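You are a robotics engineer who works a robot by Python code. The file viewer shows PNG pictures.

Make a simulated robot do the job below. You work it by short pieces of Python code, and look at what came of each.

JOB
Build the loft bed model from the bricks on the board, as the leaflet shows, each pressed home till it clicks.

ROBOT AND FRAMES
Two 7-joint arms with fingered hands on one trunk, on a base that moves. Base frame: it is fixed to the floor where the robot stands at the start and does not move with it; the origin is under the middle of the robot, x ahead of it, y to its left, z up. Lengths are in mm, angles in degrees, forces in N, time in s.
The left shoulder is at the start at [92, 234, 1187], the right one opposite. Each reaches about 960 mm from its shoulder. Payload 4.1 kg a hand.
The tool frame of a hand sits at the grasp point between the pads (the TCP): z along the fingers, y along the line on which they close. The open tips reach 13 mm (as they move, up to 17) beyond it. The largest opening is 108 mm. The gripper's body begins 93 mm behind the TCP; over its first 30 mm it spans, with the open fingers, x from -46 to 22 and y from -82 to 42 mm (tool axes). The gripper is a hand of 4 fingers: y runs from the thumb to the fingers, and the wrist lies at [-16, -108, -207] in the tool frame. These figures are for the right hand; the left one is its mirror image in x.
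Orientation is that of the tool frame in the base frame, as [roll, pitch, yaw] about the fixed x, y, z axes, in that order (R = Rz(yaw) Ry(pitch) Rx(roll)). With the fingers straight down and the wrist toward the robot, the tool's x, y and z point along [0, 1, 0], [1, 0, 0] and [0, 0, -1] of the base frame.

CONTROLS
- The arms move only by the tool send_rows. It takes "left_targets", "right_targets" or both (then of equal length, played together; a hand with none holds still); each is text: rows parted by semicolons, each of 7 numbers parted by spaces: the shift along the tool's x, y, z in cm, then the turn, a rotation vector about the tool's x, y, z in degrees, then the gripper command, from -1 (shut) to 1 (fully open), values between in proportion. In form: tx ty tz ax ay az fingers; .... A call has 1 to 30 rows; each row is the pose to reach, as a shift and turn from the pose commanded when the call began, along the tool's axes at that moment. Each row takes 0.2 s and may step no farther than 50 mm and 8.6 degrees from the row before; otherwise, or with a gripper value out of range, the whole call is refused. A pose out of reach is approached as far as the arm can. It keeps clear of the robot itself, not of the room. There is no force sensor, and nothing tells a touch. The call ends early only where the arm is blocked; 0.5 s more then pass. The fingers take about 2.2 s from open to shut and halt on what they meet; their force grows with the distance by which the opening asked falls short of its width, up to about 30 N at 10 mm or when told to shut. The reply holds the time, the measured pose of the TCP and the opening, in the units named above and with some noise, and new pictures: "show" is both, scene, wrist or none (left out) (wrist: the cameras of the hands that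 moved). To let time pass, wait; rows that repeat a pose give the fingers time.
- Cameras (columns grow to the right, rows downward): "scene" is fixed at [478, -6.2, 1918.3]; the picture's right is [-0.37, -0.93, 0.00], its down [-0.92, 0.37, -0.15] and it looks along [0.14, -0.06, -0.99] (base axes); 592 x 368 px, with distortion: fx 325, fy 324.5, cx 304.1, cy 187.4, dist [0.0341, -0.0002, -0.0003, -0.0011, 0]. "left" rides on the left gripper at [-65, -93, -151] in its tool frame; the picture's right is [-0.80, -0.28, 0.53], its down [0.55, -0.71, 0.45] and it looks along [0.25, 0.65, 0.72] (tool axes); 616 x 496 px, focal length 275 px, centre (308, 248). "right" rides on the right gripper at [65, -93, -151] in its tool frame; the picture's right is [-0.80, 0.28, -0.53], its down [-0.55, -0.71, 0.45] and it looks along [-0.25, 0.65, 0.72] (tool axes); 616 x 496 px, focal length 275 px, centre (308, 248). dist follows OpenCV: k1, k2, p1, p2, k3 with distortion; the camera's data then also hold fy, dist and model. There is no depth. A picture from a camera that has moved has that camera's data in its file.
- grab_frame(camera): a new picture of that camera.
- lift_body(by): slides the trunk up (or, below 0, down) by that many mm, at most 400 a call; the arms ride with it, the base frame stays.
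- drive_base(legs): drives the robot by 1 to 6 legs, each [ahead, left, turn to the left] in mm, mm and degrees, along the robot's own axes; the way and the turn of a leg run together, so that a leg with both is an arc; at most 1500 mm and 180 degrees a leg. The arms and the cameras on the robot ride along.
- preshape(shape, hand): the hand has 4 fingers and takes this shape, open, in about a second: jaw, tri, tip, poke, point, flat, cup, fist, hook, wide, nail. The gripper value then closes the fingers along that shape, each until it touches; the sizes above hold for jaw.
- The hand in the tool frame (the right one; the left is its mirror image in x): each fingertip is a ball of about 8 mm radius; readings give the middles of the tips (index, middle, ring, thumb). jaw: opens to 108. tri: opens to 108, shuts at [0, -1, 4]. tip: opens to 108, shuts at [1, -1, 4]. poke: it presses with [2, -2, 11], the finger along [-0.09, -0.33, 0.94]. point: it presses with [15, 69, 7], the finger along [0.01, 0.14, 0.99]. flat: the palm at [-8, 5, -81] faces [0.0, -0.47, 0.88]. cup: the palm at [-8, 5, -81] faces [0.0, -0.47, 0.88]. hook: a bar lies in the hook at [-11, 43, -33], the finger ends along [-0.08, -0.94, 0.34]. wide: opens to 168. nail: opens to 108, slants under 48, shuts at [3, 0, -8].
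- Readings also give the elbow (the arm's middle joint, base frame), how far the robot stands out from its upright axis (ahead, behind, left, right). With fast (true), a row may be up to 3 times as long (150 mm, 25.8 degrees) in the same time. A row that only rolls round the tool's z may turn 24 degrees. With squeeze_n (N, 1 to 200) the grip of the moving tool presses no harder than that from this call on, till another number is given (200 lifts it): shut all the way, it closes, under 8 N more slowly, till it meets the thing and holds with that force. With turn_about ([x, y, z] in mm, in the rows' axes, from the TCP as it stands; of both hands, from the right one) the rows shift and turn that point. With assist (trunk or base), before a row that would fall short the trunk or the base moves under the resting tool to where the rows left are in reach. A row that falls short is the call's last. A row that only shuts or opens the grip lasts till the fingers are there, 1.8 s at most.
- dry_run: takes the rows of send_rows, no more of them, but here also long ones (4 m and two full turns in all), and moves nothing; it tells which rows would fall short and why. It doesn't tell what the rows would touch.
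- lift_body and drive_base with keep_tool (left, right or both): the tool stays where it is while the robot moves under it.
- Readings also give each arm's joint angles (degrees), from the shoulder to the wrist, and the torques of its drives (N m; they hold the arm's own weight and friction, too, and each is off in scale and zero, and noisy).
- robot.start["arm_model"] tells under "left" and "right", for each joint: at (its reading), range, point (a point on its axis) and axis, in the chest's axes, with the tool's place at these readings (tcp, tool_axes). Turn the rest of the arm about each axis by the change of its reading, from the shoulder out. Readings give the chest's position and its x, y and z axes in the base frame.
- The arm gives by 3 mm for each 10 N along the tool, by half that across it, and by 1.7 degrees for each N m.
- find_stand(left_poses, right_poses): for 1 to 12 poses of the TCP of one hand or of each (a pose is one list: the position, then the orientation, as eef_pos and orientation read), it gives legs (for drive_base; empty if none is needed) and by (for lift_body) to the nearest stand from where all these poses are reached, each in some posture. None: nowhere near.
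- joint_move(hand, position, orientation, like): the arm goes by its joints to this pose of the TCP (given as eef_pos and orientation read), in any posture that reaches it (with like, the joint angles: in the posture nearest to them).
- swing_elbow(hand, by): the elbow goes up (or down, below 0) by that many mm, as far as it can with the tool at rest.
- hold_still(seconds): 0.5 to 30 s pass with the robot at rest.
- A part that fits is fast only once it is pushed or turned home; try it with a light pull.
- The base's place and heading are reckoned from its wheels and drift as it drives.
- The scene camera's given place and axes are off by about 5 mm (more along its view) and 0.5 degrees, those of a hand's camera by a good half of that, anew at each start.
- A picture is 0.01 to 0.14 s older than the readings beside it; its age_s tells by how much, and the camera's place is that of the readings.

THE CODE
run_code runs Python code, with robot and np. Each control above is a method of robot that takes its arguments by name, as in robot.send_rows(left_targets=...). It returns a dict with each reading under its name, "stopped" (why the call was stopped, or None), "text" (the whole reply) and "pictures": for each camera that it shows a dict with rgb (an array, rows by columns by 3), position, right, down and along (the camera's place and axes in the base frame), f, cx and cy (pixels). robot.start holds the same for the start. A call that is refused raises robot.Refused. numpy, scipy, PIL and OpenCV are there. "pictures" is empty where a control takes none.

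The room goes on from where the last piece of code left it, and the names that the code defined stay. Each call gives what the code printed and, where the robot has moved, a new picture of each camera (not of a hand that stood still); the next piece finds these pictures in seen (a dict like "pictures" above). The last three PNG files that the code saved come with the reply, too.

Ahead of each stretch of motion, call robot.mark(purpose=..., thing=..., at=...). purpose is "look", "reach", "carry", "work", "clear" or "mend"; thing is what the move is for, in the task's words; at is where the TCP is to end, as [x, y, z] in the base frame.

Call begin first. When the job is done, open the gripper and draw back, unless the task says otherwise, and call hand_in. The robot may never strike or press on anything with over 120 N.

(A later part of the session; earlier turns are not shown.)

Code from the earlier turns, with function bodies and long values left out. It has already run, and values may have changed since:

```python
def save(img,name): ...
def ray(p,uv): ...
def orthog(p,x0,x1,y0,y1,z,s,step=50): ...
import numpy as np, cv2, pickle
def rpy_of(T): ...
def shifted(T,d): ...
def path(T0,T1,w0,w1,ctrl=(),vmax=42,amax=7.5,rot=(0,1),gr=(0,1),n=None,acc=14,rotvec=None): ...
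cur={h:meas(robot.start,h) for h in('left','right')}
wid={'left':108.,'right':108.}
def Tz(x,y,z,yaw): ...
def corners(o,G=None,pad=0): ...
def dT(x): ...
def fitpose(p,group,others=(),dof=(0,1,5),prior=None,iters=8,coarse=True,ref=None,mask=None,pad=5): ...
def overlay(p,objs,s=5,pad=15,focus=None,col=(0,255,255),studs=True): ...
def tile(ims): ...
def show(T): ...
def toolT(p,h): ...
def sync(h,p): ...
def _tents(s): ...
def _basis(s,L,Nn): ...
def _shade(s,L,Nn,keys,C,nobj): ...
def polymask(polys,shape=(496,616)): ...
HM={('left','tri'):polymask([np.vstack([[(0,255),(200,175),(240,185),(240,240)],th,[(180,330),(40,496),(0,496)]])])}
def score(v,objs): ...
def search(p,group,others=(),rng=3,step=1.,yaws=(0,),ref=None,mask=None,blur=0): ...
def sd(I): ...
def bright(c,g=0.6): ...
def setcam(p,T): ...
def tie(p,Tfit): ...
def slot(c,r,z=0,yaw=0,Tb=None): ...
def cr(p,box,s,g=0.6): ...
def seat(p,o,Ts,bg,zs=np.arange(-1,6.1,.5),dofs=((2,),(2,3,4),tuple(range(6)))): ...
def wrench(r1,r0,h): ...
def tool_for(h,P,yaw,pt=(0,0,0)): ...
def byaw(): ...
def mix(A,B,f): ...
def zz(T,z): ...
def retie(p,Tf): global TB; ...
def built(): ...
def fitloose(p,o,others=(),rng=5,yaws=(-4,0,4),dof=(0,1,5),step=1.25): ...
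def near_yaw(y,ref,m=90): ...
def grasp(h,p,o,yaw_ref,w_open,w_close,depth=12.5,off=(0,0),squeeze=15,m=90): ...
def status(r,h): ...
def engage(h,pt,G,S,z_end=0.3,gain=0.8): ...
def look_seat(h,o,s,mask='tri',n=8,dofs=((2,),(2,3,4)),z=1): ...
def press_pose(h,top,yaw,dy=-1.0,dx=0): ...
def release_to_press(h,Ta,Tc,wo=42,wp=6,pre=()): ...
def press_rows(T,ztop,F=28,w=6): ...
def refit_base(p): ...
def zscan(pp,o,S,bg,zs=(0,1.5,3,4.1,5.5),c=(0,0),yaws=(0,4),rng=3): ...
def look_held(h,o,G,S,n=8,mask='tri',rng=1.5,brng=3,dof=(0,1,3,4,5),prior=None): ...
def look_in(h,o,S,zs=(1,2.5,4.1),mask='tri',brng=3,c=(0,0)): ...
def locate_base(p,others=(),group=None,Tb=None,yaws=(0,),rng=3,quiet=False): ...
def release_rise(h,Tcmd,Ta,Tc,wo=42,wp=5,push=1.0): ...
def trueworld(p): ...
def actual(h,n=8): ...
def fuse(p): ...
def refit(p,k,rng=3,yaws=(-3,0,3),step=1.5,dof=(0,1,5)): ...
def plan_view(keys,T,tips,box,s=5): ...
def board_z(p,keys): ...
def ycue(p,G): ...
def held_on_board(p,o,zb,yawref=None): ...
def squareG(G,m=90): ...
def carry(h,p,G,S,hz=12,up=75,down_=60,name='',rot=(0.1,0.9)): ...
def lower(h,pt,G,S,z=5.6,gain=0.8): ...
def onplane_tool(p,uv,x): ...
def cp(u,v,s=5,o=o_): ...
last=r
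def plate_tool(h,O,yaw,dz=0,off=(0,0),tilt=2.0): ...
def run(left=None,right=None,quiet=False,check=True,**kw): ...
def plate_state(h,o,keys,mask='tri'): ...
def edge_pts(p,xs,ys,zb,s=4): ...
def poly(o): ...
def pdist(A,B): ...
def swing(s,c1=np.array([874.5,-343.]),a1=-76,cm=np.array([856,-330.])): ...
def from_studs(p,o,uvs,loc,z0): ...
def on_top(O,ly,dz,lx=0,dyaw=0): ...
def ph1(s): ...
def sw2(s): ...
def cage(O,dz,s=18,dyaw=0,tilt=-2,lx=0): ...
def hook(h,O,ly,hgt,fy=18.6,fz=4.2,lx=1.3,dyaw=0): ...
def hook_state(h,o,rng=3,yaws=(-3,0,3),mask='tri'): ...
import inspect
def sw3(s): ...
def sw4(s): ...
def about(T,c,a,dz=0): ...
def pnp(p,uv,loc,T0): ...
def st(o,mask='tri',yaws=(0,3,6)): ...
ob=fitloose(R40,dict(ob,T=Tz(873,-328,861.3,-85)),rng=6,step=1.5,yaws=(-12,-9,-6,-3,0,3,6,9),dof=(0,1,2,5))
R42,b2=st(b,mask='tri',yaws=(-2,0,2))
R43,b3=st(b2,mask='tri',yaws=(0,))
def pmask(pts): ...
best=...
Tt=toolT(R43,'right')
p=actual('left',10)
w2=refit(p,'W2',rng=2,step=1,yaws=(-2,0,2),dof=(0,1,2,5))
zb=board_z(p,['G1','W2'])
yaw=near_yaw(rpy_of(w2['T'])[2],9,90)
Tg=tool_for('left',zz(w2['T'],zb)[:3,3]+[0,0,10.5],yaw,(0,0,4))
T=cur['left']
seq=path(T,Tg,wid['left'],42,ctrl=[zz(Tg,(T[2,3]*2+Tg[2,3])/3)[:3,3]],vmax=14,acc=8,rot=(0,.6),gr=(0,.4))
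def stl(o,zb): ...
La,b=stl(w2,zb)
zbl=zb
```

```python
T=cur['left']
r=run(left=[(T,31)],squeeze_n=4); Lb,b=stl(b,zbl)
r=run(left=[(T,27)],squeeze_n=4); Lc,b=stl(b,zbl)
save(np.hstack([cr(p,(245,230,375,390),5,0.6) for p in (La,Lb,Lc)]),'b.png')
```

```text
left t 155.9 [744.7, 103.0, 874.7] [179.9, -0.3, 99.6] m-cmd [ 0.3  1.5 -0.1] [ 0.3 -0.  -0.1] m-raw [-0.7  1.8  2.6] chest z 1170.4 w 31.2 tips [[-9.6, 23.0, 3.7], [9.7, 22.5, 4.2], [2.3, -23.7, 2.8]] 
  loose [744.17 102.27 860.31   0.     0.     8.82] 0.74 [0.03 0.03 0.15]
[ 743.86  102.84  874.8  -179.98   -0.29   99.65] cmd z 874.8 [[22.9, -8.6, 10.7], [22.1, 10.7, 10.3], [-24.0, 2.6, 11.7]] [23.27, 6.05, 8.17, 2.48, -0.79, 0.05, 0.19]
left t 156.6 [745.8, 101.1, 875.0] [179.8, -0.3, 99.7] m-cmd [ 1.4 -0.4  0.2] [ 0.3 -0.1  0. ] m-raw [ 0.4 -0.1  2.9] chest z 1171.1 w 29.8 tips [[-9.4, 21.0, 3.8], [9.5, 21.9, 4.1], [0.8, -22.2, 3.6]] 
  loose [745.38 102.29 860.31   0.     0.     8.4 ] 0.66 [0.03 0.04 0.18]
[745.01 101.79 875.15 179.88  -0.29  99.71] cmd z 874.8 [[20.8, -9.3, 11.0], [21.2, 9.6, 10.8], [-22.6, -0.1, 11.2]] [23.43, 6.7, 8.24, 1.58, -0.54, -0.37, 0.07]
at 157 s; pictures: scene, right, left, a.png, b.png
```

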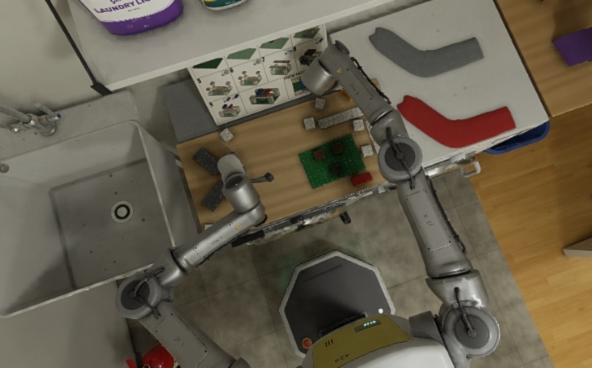

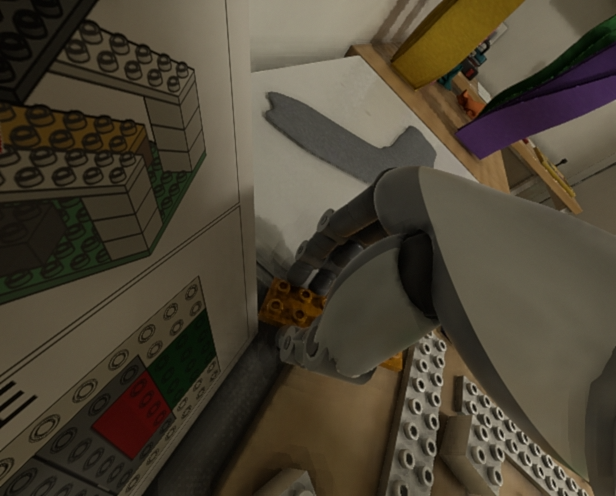

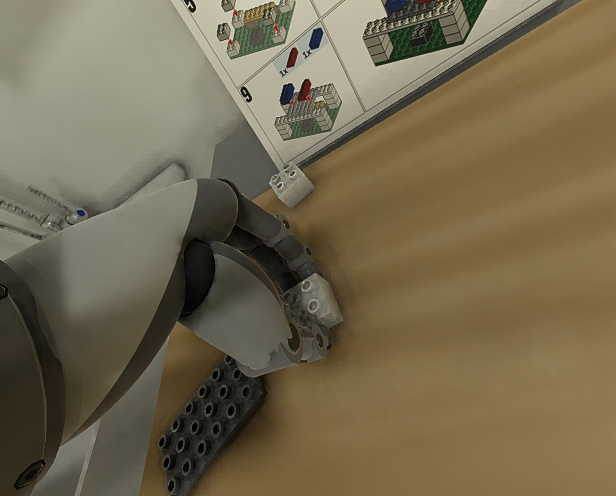

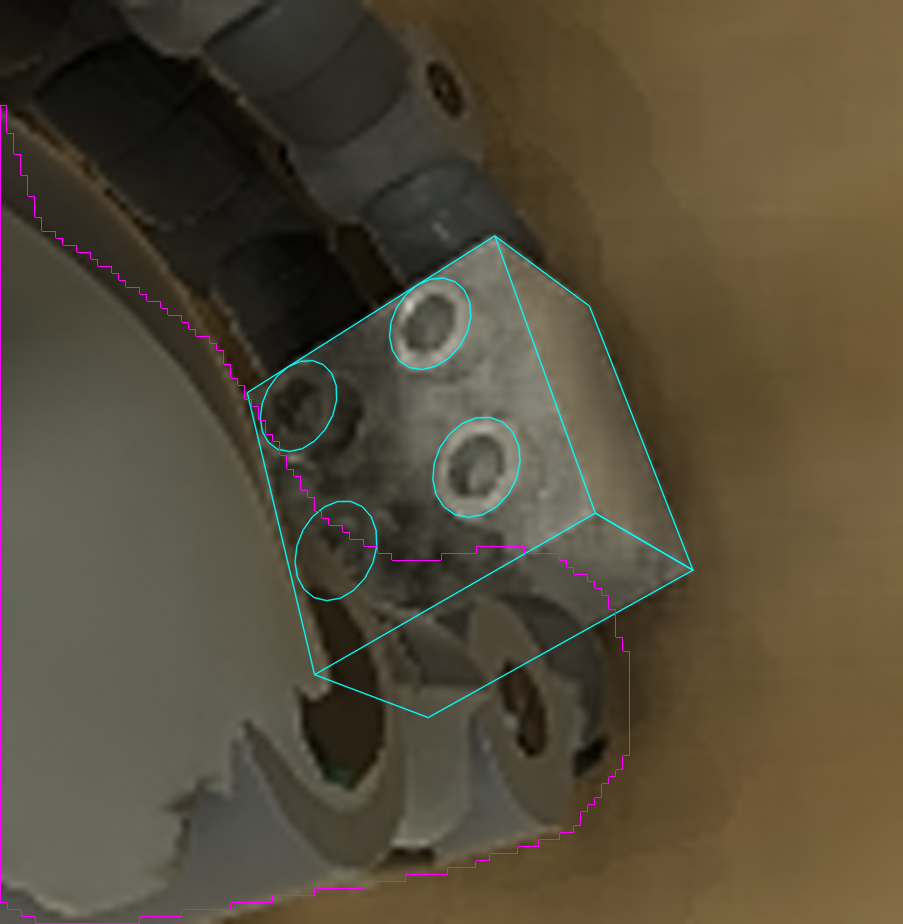

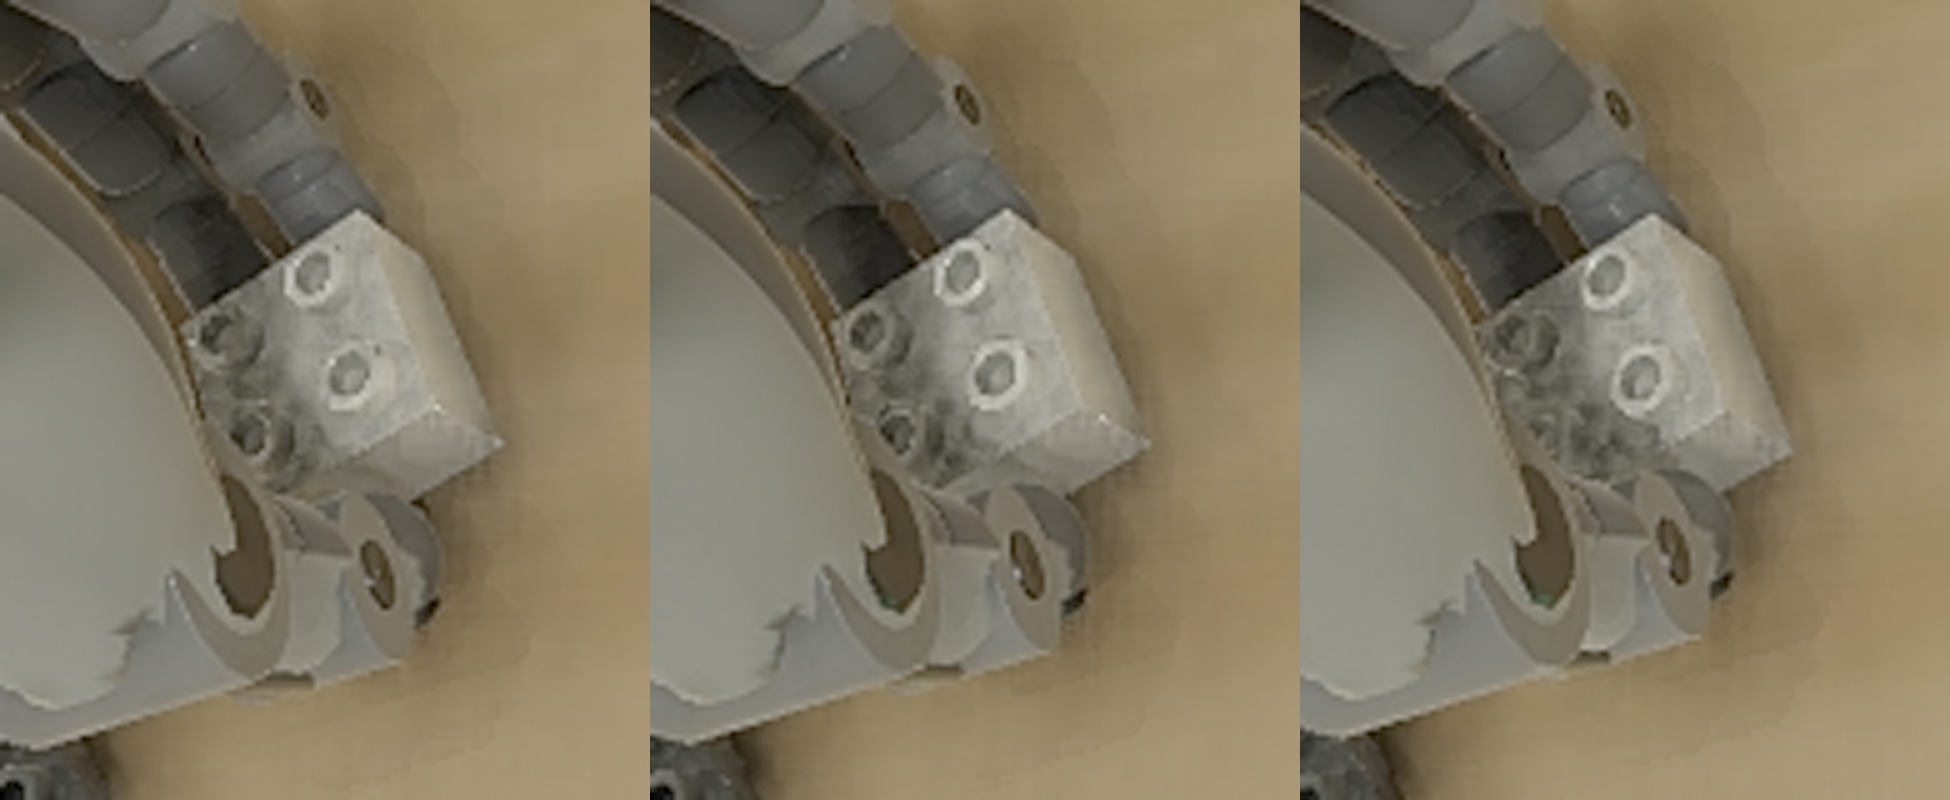

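```python
r=run(left=[(T,16)],squeeze_n=4); Ld,b=stl(b,zbl)
print(last['right_fingertips'],last['right_grip_width'],last['right_eef_pos'],last['right_joint torques'])
```

```text
left t 157.3 [744.9, 103.0, 876.1] [179.9, -0.2, 99.7] m-cmd [0.5 1.5 1.3] [ 0.2 -0.1  0. ] m-raw [-0.5  1.8  4. ] chest z 1169.6 w 22.6 tips [[-9.8, 19.9, 4.6], [9.8, 20.1, 5.1], [0.9, -21.8, 3.8]] 
  loose [745.01 103.34 860.31   0.     0.     8.55] 0.68 [0.03 0.04 0.16]
[744.86 103.17 876.36 179.86  -0.19  99.76] cmd z 874.8 [[19.9, -9.5, 11.5], [19.7, 10.1, 11.0], [-22.0, 0.3, 12.2]] [21.68, 7.1, 7.52, 2.0, -0.3, -0.33, 0.0]
[[9.0, 19.1, 4.1], [-8.3, 19.7, 4.2], [-26.7, -5.9, -67.3], [0.5, -17.9, 2.0]] 27.0 [898.8, -325.8, 872.1] [20.95, 7.31, 4.03, -0.53, 0.59, 0.97, -0.07]
at 157 s; pictures: scene, right, left, a.png
```

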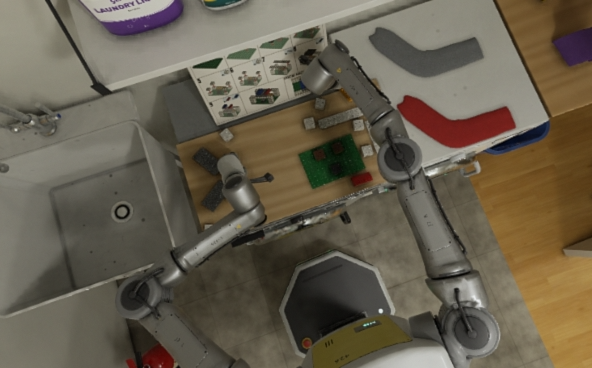

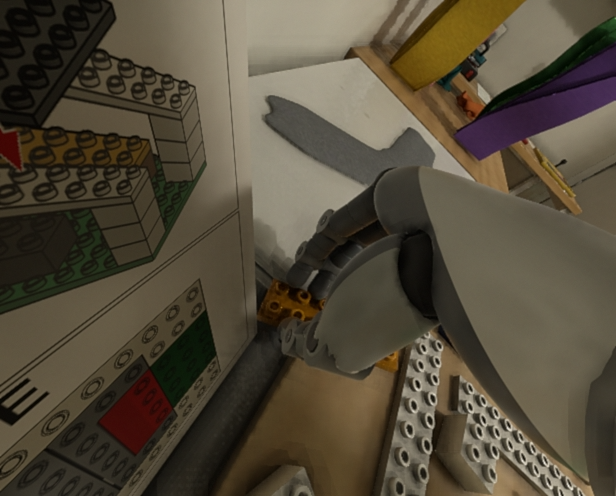

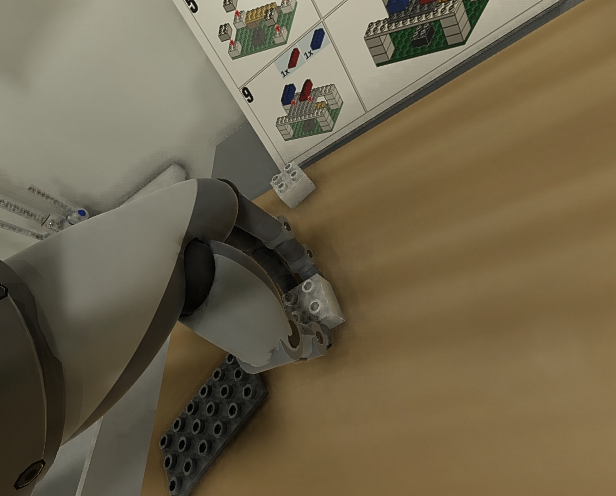

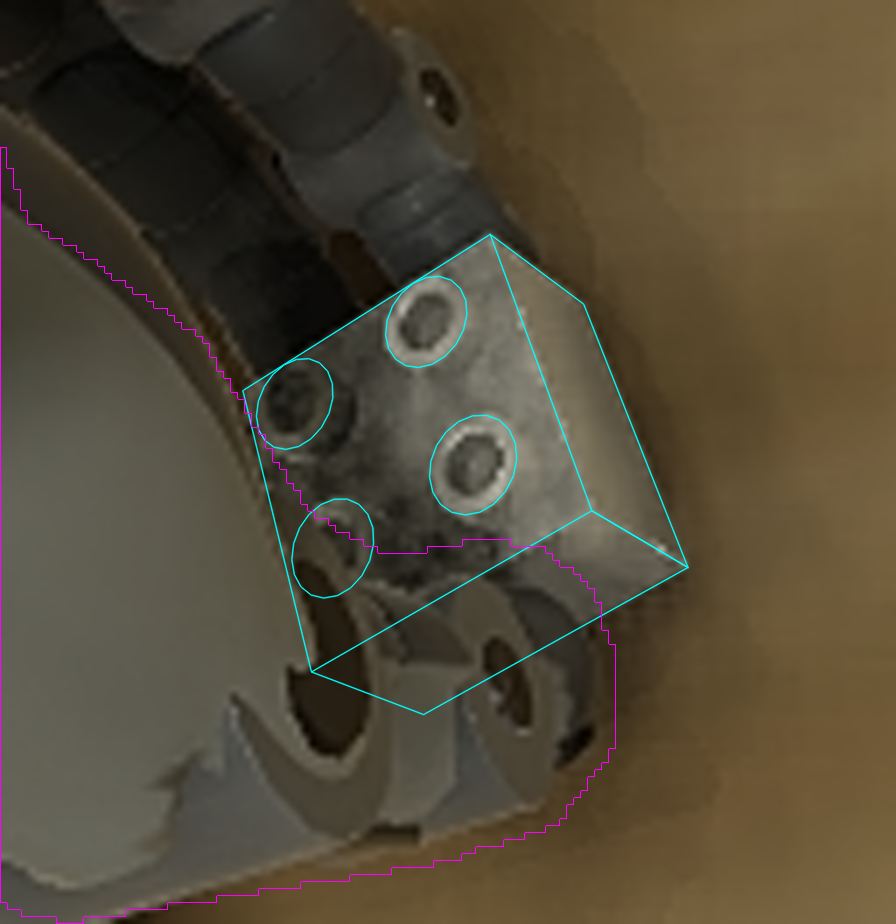

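```python
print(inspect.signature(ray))
def toolray(p,uv):
    Tt=toolT(p,p['h']); d=ray(p,np.array([uv],float))[0]; Ti=np.linalg.inv(Tt); return (Ti@[*p['position'],1])[:3],Ti[:3,:3]@d
def atx(p,uv,x):
    o,d=toolray(p,uv); return (o+d*(x-o[0])/d[0]).round(1)
for p,uvs in ((R42,[(340,103),(250,697)]),(R43,[(1107-780,122),(257,665)])):
    for (u,v),tip in zip(uvs,p['tips'][[0,3]]):
        uv=((u+.5)/6-.5+245,(v+.5)/6-.5+230)
        print('tip',tip,[atx(p,uv,tip[0]+dx).tolist() for dx in (5,7.5,10)])
R44=actual('right',10)
save(np.hstack([cr(p,(245,170,400,390),4,0.5) for p in (R42,R43,R44)]),'b.png')
save(np.hstack([cr(p,(215,170,370,390),4,0.5) for p in (Lb,Lc,Ld)]),'a.png')
```

```text
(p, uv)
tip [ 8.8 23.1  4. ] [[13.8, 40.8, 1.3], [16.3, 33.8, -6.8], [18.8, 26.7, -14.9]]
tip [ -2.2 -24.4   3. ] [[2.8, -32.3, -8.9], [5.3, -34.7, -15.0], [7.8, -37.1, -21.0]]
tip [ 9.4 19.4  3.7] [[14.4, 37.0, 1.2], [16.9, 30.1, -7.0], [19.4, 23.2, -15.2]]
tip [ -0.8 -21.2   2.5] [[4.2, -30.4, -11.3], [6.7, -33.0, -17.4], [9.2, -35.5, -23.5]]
at 157 s; pictures: b.png, a.png
```

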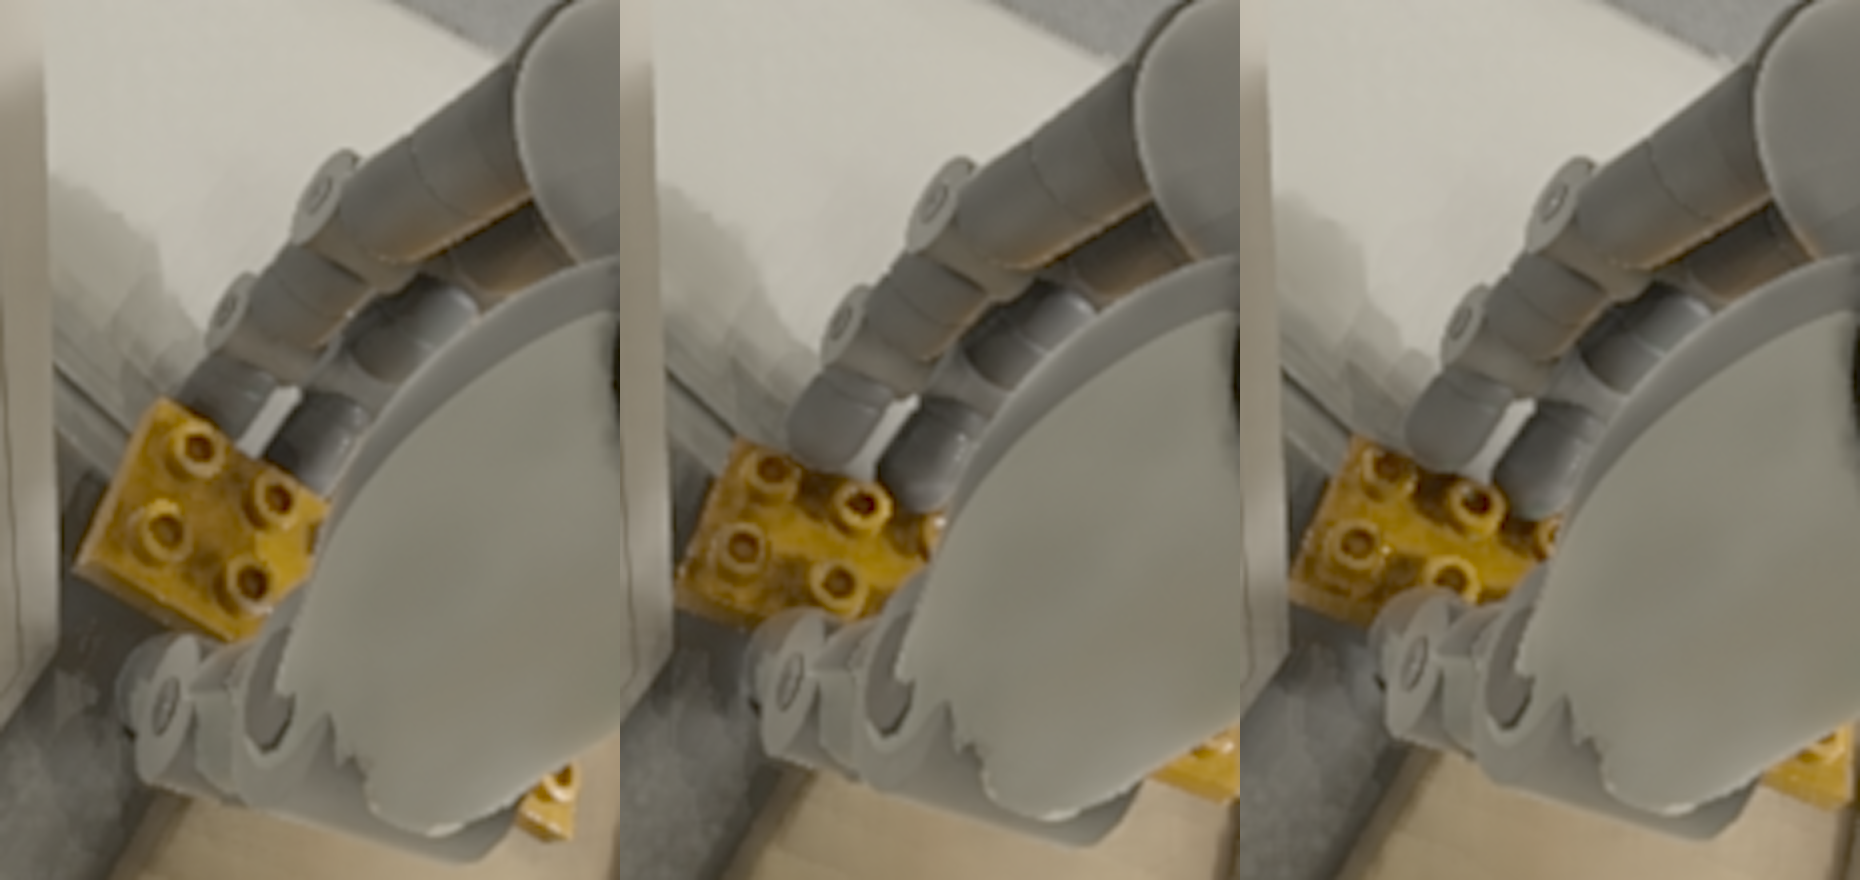

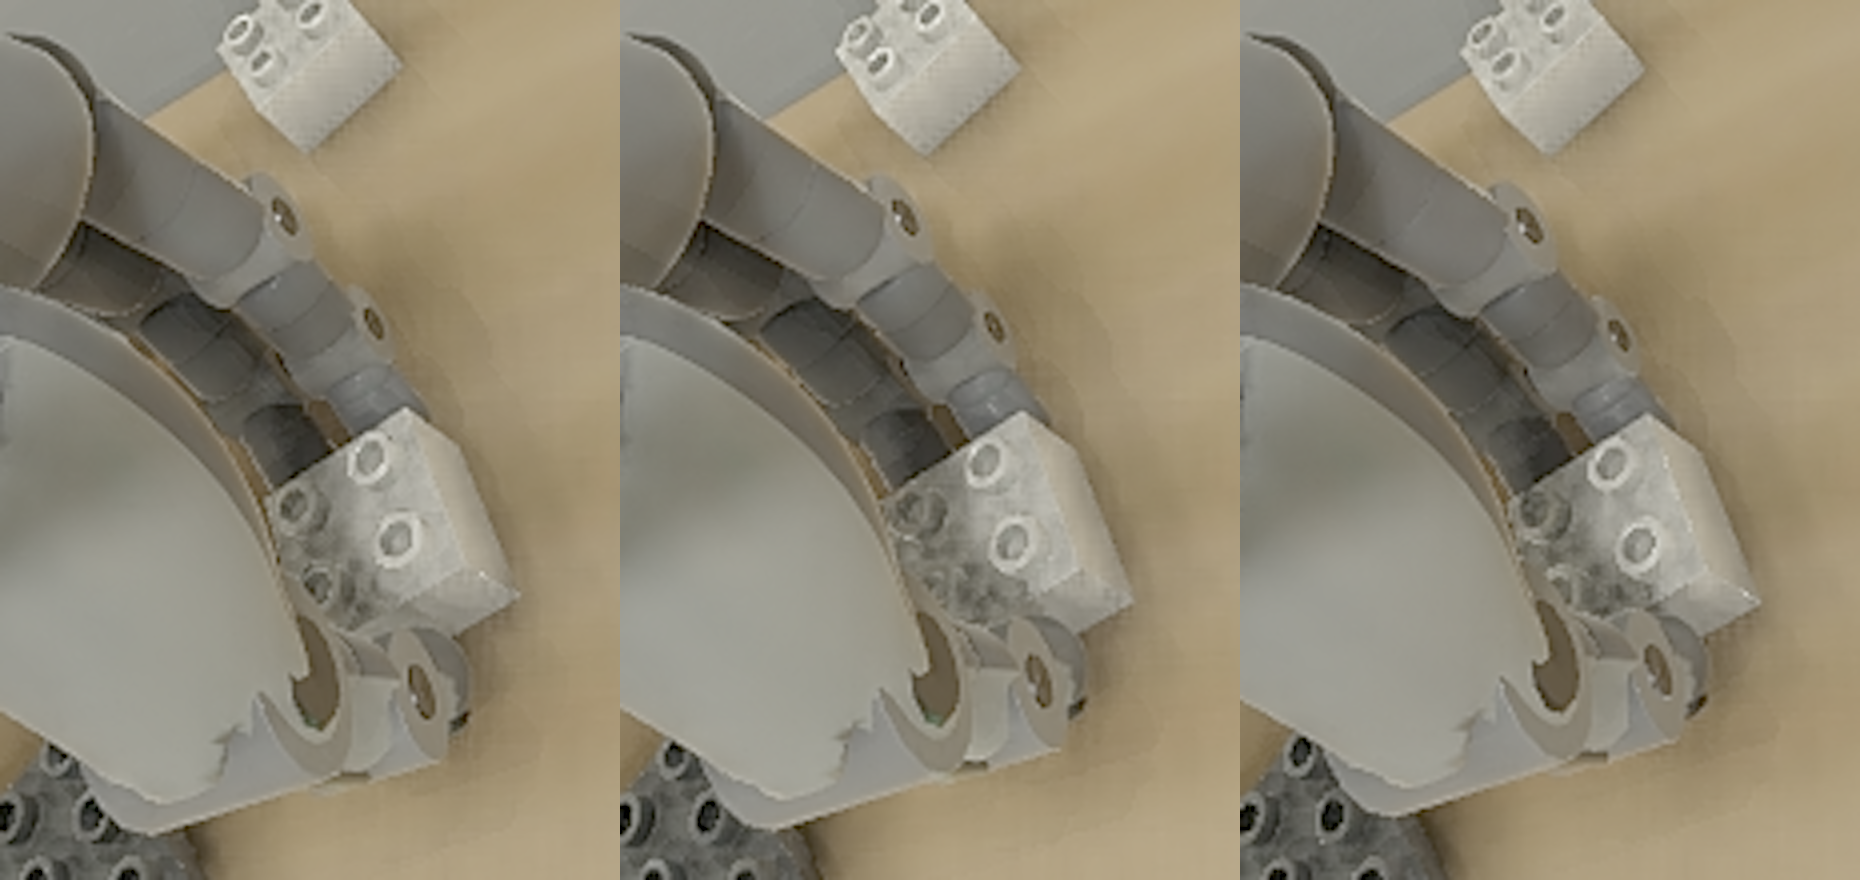

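```python
T=cur['right']
Tn=shifted(T,[0,0,20])
robot.mark(purpose='mend',thing='orange plate',at=list(Tn[:3,3]))
r=run(right=[(zz(T,872),27),(zz(T,876),27),(zz(T,880),27),(zz(T,885),27),(zz(T,887),34),(zz(T,886),43)])
R45=actual('right',10); R45['hand']=HM['right','open']
ob=fitloose(R45,dict(ob,T=Tz(870,-330,861.3,-81)),rng=6,step=1.5,yaws=(-9,-6,-3,0,3,6),dof=(0,1,2,5))
b6=fitloose(R45,ob,rng=0,yaws=(0,),dof=range(6))
zb=board_z(R45,['W6','RA']); Tt=toolT(R45,'right')
print(show(Tt),[(np.linalg.inv(ob['T'])@Tt@[*t,1])[:3].round(1).tolist() for t in R45['tips'][[0,1,3]]])
print('left',last['left_fingertips'],last['left_grip_width'],last['left_eef_pos'],last['left_joint torques'])
save(overlay(R45,[ob],s=6,pad=40),'a.png')
```

```text
right t 159.0 [898.2, -327.9, 886.7] [177.6, -0.4, 10.2] m-cmd [ 0.4 -0.6  0.7] [ 0.2 -0.4  0.2] m-raw [-2.1 -0.5  1.9] chest z 1169.9 w 41.6 tips [[9.8, 28.9, 4.6], [-8.4, 29.2, 4.4], [-2.3, -28.9, 3.1]] 
  loose [ 870.23 -330.33  861.18    0.      0.    -80.72] 0.72 [0.15 0.08 0.22 0.13]
  loose [ 870.58 -329.92  861.54    0.9     0.28  -80.43] 0.72 [0.19 0.11 0.24 0.28 0.25 0.19]
board z 861.04 0.8
[ 897.83 -326.89  887.03  177.67   -0.29   10.23] [[30.0, 38.1, 22.5], [30.6, 19.9, 22.6], [-27.6, 25.0, 21.6]]
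left [[-8.3, 18.5, 4.1], [8.8, 17.8, 4.3], [26.5, -5.9, -67.7], [0.2, -20.4, 3.4]] 19.9 [746.2, 102.4, 876.4] [21.09, 5.8, 6.57, 2.33, -0.15, -0.24, 0.01]
at 159 s; pictures: scene, right, a.png
```

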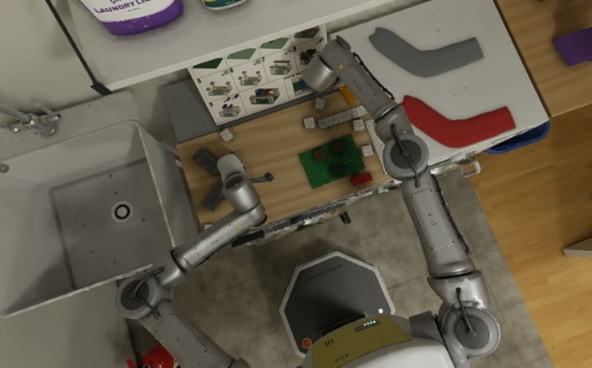

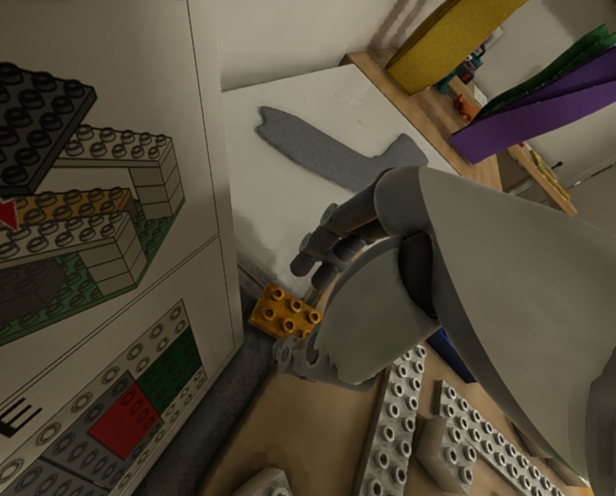

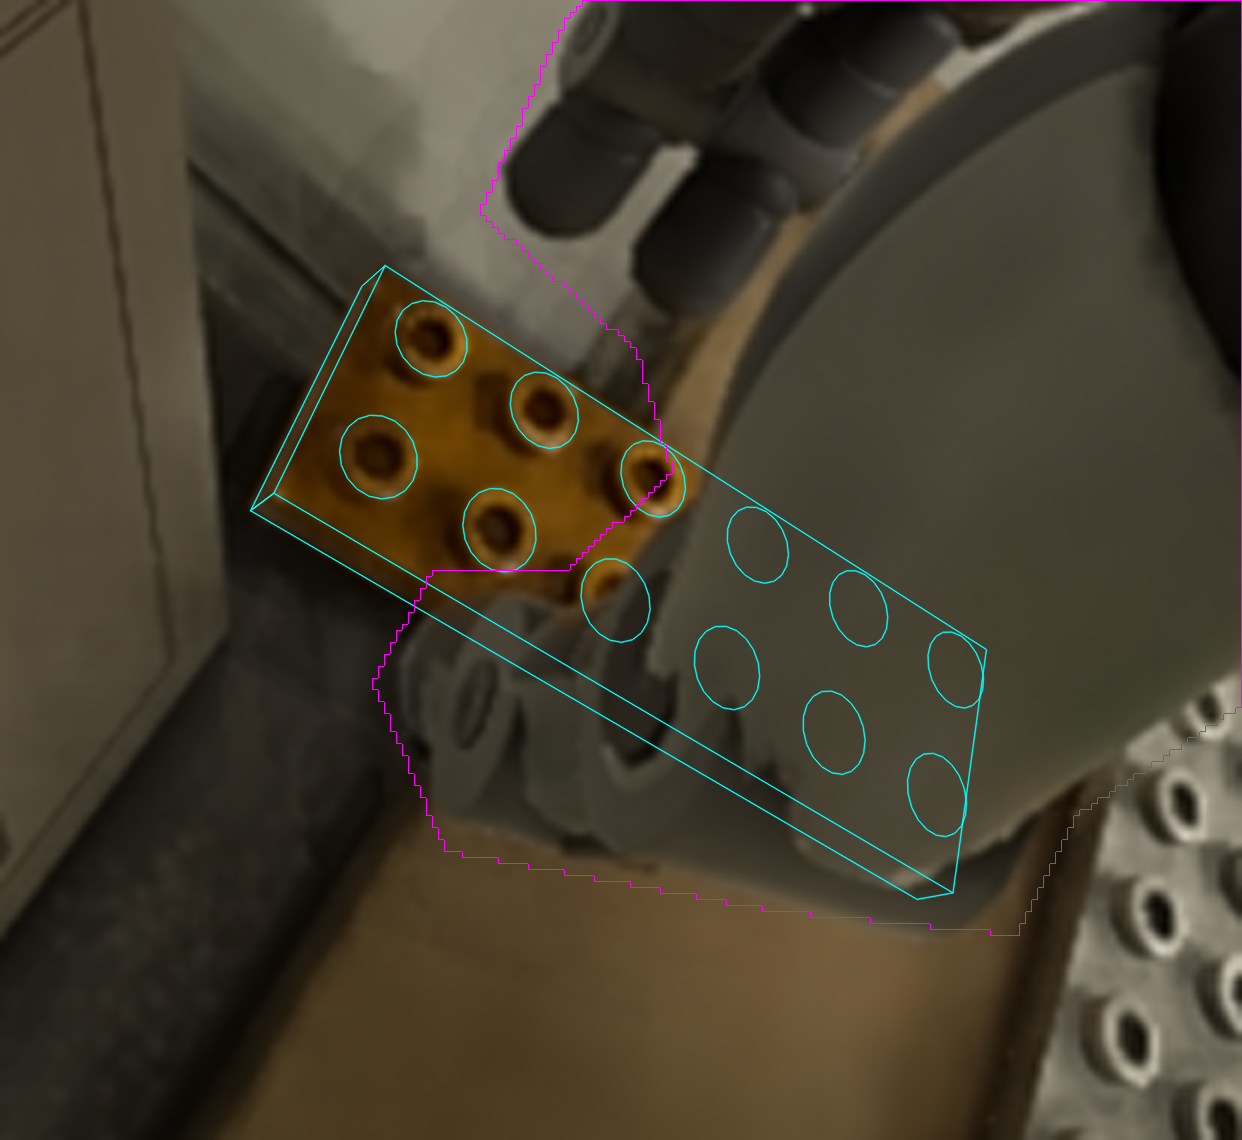

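```python
sync('right',R45); O=zz(ob['T'],861.2)
Tg=tool_for('right',(O@[0,27.3,0,1])[:3]+[0,0,4.5],-80,(0,0,0))@dT([0,0,0,-2.5,0,0]); print(show(Tg),(Tg@[0,-23,0,1])[:3])
robot.mark(purpose='mend',thing='orange plate',at=list(Tg[:3,3]))
T=cur['right']
seq=[(zz(mix(T,Tg,.6),T[2,3]-4),42),(zz(Tg,Tg[2,3]+9),42),(zz(Tg,Tg[2,3]+2.5),42),(Tg,42),(Tg,38.5),(Tg,35),(Tg,31)]
r=run(right=seq,squeeze_n=2)
R46,b=st(ob,mask='tri',yaws=(-2,0,2))
if abs(rpy_of(b['T'])[0])<3 and R46['w']>29:
    r=run(right=[(shifted(Tg,[0,0,2]),31),(shifted(Tg,[0,0,5]),31)])
    R47,b=st(dict(b,T=b['T']@Tz(0,0,3,0)),mask='tri',yaws=(0,))
```

```text
[ 897.17 -325.93  865.7   177.5     0.     10.  ] [ 893.18 -303.3   864.7 ]
right t 162.1 [899.2, -325.6, 863.8] [177.4, 0.0, 10.0] m-cmd [ 2.   0.3 -1.9] [-0.1 -0.   0. ] m-raw [-0.3  0.9  0.3] chest z 1169.9 w 32.0 tips [[9.1, 22.4, 4.4], [-10.7, 23.2, 3.7], [-1.0, -23.3, 3.0]] 
  loose [ 870.88 -329.97  861.46    0.      0.    -79.62] 0.65 [0.18 0.1  0.25 0.13]
  loose [ 870.95 -329.85  861.58    0.18    0.04  -79.51] 0.68 [0.17 0.11 0.23 0.22 0.24 0.15]
board z 860.89 0.84
[ 898.97 -325.22  864.81  177.43   -0.      9.93] [[23.2, 37.3, -0.3], [23.8, 17.5, 0.5], [-22.6, 27.6, -0.9]] [29.21, 8.75, 5.03, -0.78, 0.02, 0.09, 0.12]
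right t 163.0 [897.2, -326.8, 869.3] [177.4, 0.0, 10.0] m-cmd [ 0.  -0.9 -1.4] [-0.1 -0.   0. ] m-raw [-2.3 -0.4  0.8] chest z 1169.9 w 32.7 tips [[9.1, 22.4, 4.4], [-10.7, 23.2, 3.7], [-1.6, -22.3, 2.4]] 
  loose [ 869.79 -331.93  862.41    0.18    0.03  -77.  ] 0.69 [0.17 0.1  0.24 0.16]
  loose [ 869.77 -331.84  862.56   -0.01    0.44  -77.02] 0.75 [0.19 0.11 0.28 0.28 0.21 0.17]
board z 861.35 0.84
[ 897.42 -326.38  870.17  177.43   -0.01    9.93] [[23.9, 36.1, 4.4], [23.6, 16.2, 5.1], [-21.4, 27.7, 4.0]] [28.71, 8.39, 5.4, -0.92, 0.12, 0.15, 0.1]
at 163 s; pictures: scene, right, a.png
```

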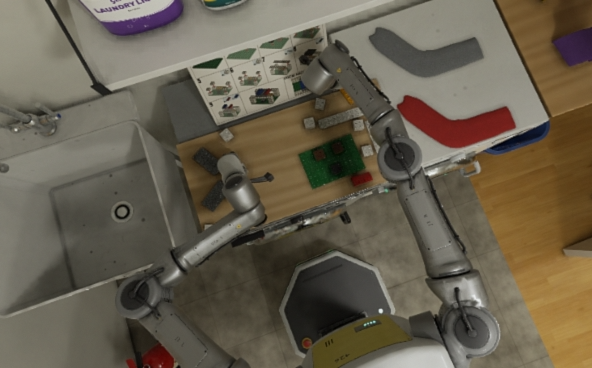

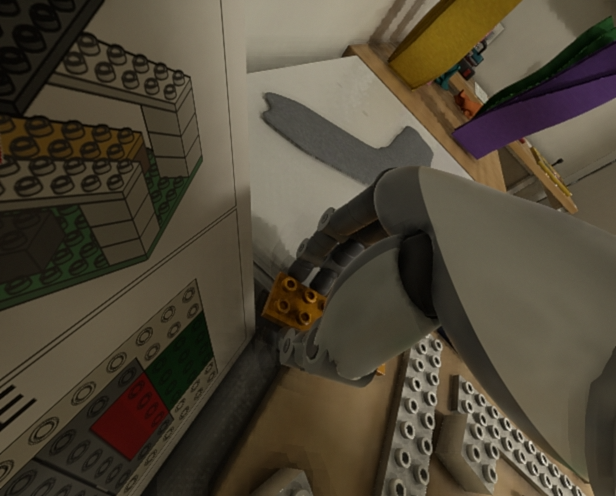

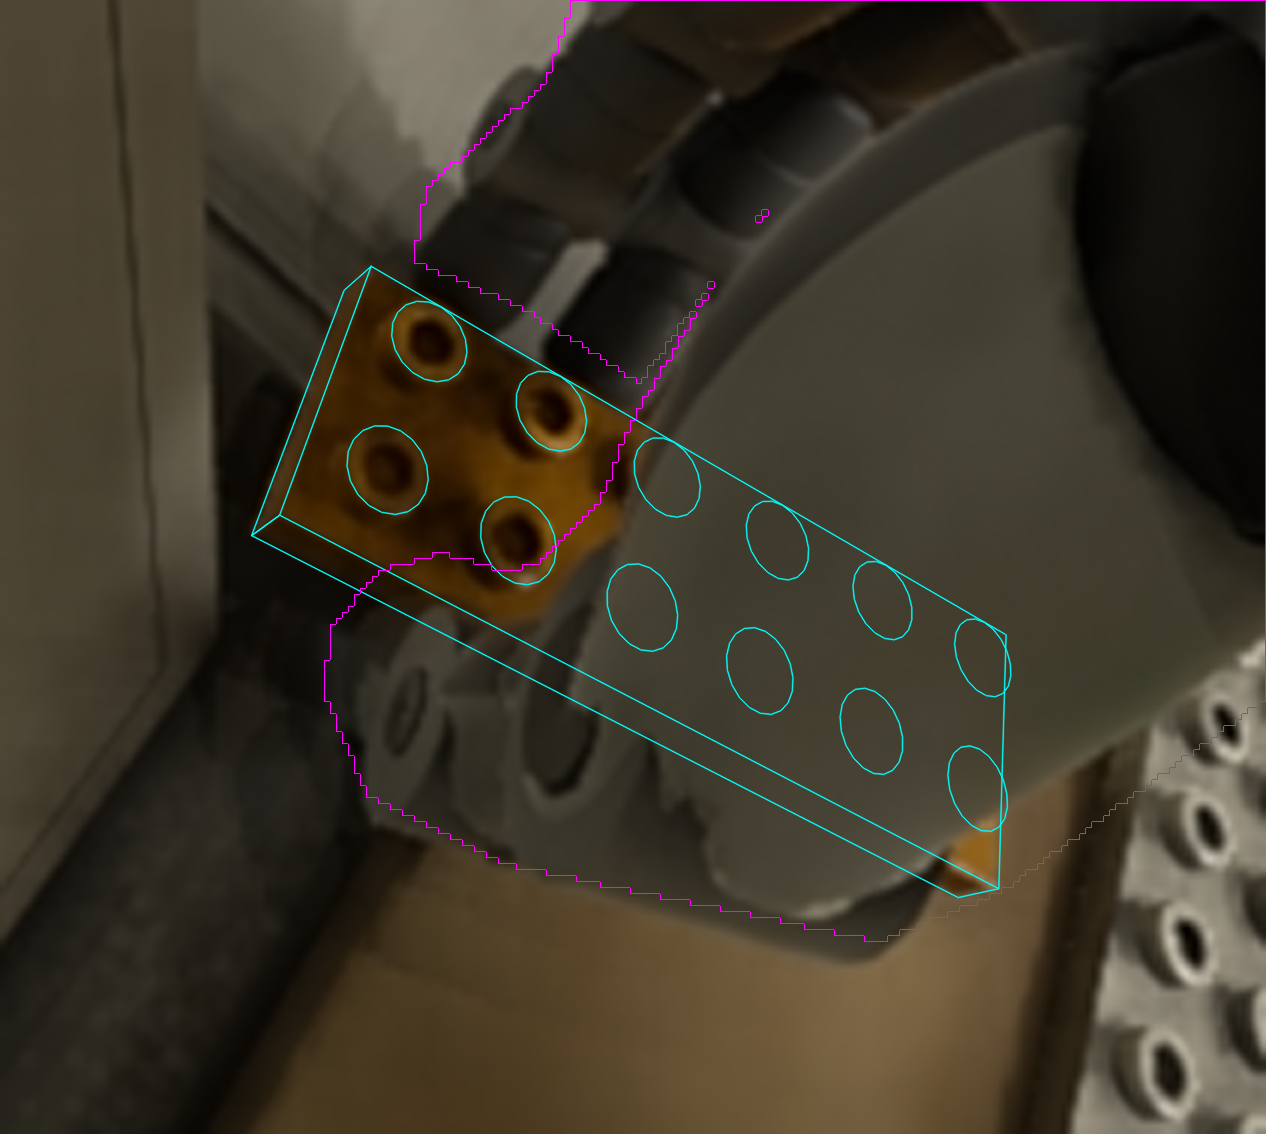

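```python
ob=dict(b,T=Tz(869.8,-331.8,861.3,-77))
T=cur['right']; Tn=tool_for('right',[890,-330,910],-83,(0,0,0))
robot.mark(purpose='mend',thing='orange plate',at=list(Tn[:3,3]))
r=run(right=[(T,42)]+path(T,Tn,42,60,ctrl=[T[:3,3]+[0,0,25]],vmax=16,acc=8,rot=(0.3,1),gr=(0.4,1)),squeeze_n=5)
r=robot.preshape(shape='nail',hand='right'); print(r['stopped'],r['right_eef_pos'],r['right_grip_width'],r['right_fingertips']); last=r; wid['right']=108
R48=actual('right',10); R48['hand']=HM['right','wide']
ob=fitloose(R48,ob,rng=4,step=1,yaws=(-4,-2,0,2,4),dof=(0,1,2,5)); zb=board_z(R48,['W6','RA'])
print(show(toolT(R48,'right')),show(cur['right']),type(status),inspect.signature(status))
save(overlay(R48,[ob],s=6,pad=40),'a.png')
save(bright(orthog(R48,820,950,-400,-260,861.3,7,step=10)),'b.png')
```

```text
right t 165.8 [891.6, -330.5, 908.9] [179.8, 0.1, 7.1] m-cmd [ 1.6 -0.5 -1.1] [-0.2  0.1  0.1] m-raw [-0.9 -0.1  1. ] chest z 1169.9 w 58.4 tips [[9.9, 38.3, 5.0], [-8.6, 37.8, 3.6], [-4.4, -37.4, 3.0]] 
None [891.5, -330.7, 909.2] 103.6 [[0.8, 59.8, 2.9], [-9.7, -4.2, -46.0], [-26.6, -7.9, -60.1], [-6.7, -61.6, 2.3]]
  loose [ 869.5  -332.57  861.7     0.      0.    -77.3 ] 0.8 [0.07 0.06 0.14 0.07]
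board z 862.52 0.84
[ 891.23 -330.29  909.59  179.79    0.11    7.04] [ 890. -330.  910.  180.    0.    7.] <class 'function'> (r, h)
at 167 s; pictures: scene, right, left, a.png, b.png
```

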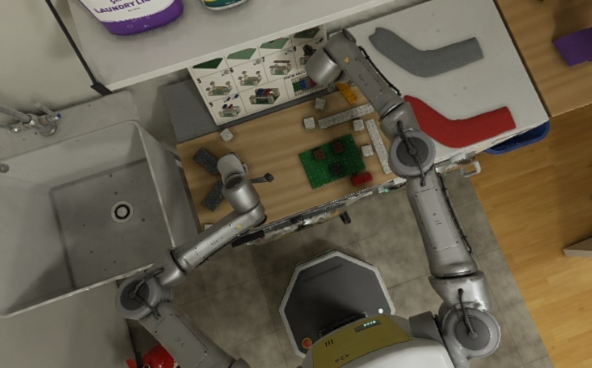

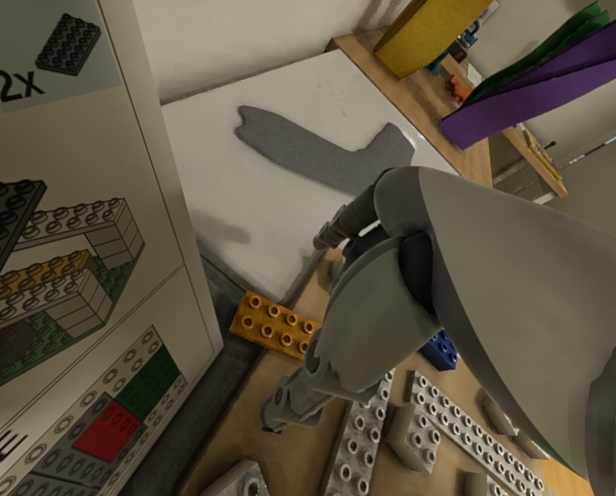

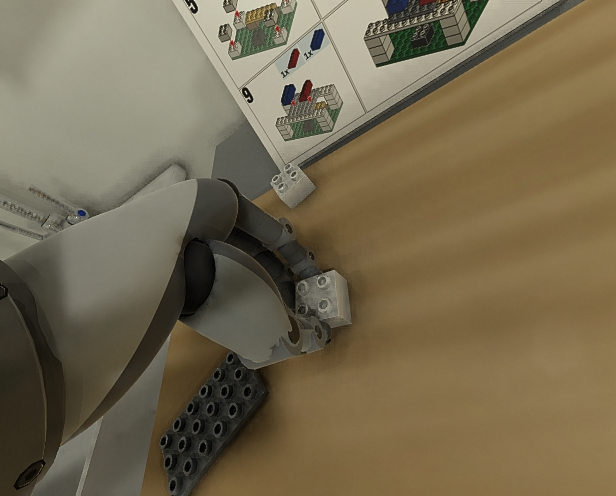

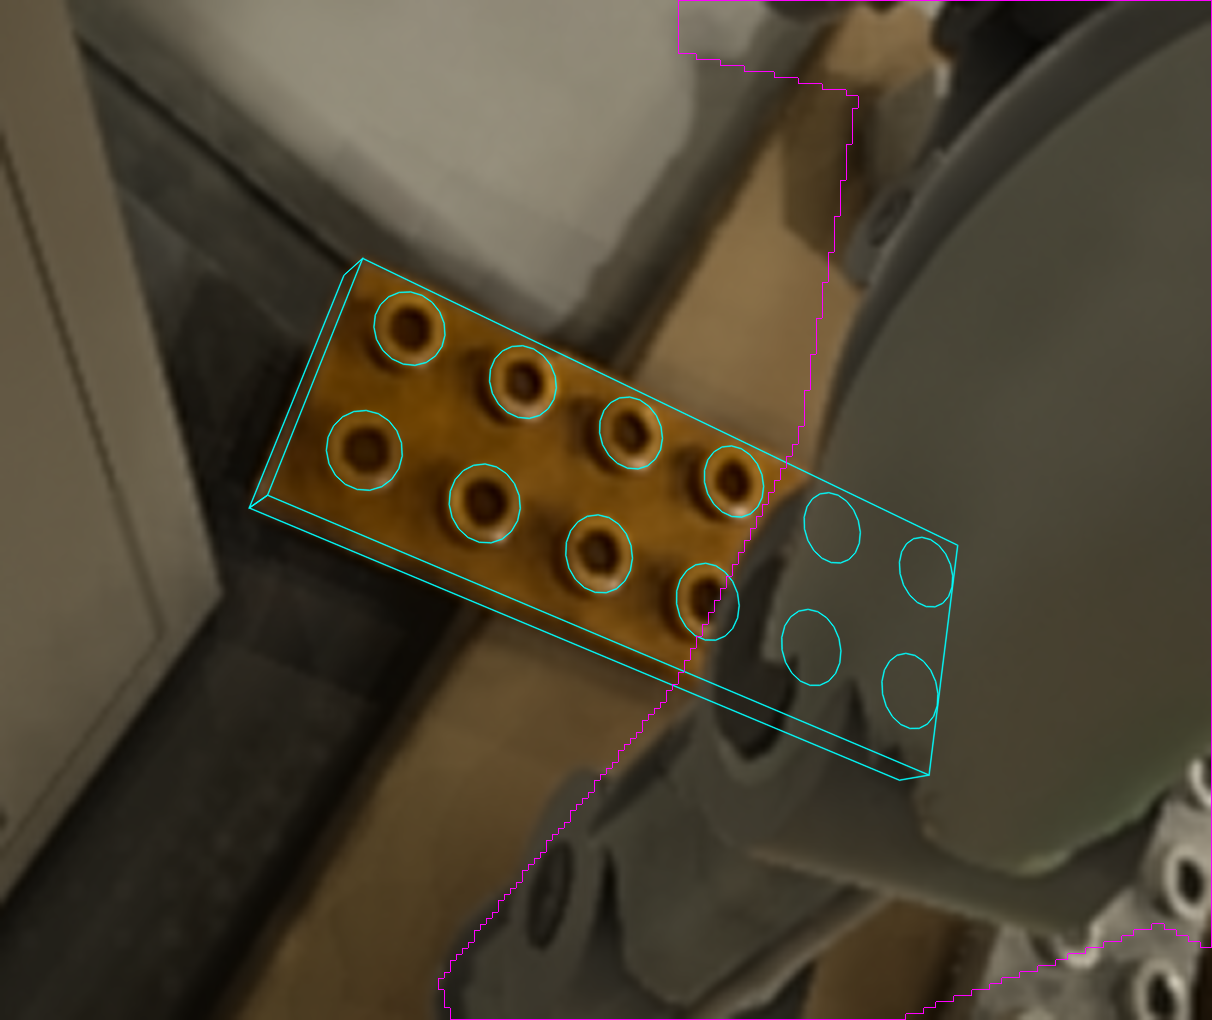

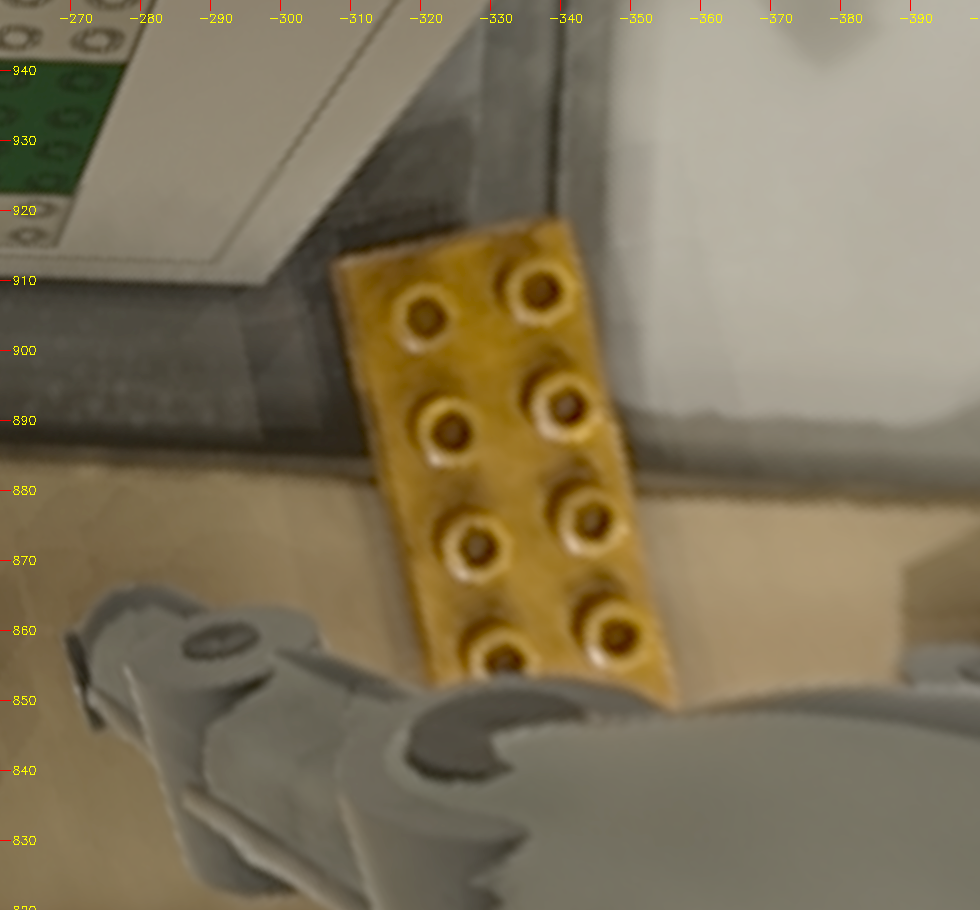

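```python
print(last['left_fingertips'],last['left_grip_width'],last['left_eef_pos'],last['left_joint torques'])
Le=actual('left',10); Le['hand']=pmask([(150,200),(240,200),(300,262),(292,280),(296,312),(312,318),(330,324),(334,350),(250,372),(150,330)])
best=None
for yw in (-30,-20,-10,0,20,30):
    T0=search(Le,[dict(w2,T=Tz(745,101,860.5,yw))],(),rng=6,step=1.5,yaws=(-3,0,3))
    T,I,e=fitpose(Le,[dict(w2,T=T0)],(),dof=range(6),coarse=False,iters=15); print(yw,show(T),round(e,3))
    if best is None or e>best[0]: best=(e,T)
T=best[1]; Tt=toolT(Le,'left'); print(show(Tt),[(np.linalg.inv(T)@Tt@[*t,1])[:3].round(1).tolist() for t in Le['tips'][[0,1,3]]])
save(overlay(Le,[dict(w2,T=T)],s=7,pad=30),'a.png')
save(np.hstack([cr(p,(245,230,375,390),6,0.6) for p in (Ld,Le)]),'b.png')
```

```text
[[-10.7, 18.2, 4.8], [11.0, 12.6, 3.3], [27.1, -6.7, -66.2], [0.5, -17.6, 3.3]] 15.6 [744.9, 104.2, 875.7] [22.38, 5.25, 7.71, 1.69, -0.34, 0.19, 0.19]
-30 [749.44  96.95 859.3    1.31   1.5  -22.04] 0.2
-20 [746.29  94.66 860.54   0.6   -0.71  -7.76] 0.679
-10 [746.22  94.52 860.7    0.43  -0.84  -7.82] 0.674
0 [746.07  94.32 860.94   0.24  -0.88  -7.83] 0.677
20 [739.61 103.51 866.51   0.06   5.02  21.98] 0.142
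30 [740.85 102.83 864.6    2.89   1.82  30.23] 0.173
[744.95 103.04 876.33 179.8   -0.22  99.68] [[18.3, 3.5, 10.8], [6.4, 22.5, 12.3], [-19.2, 3.5, 12.6]]
at 167 s; pictures: a.png, b.png
```

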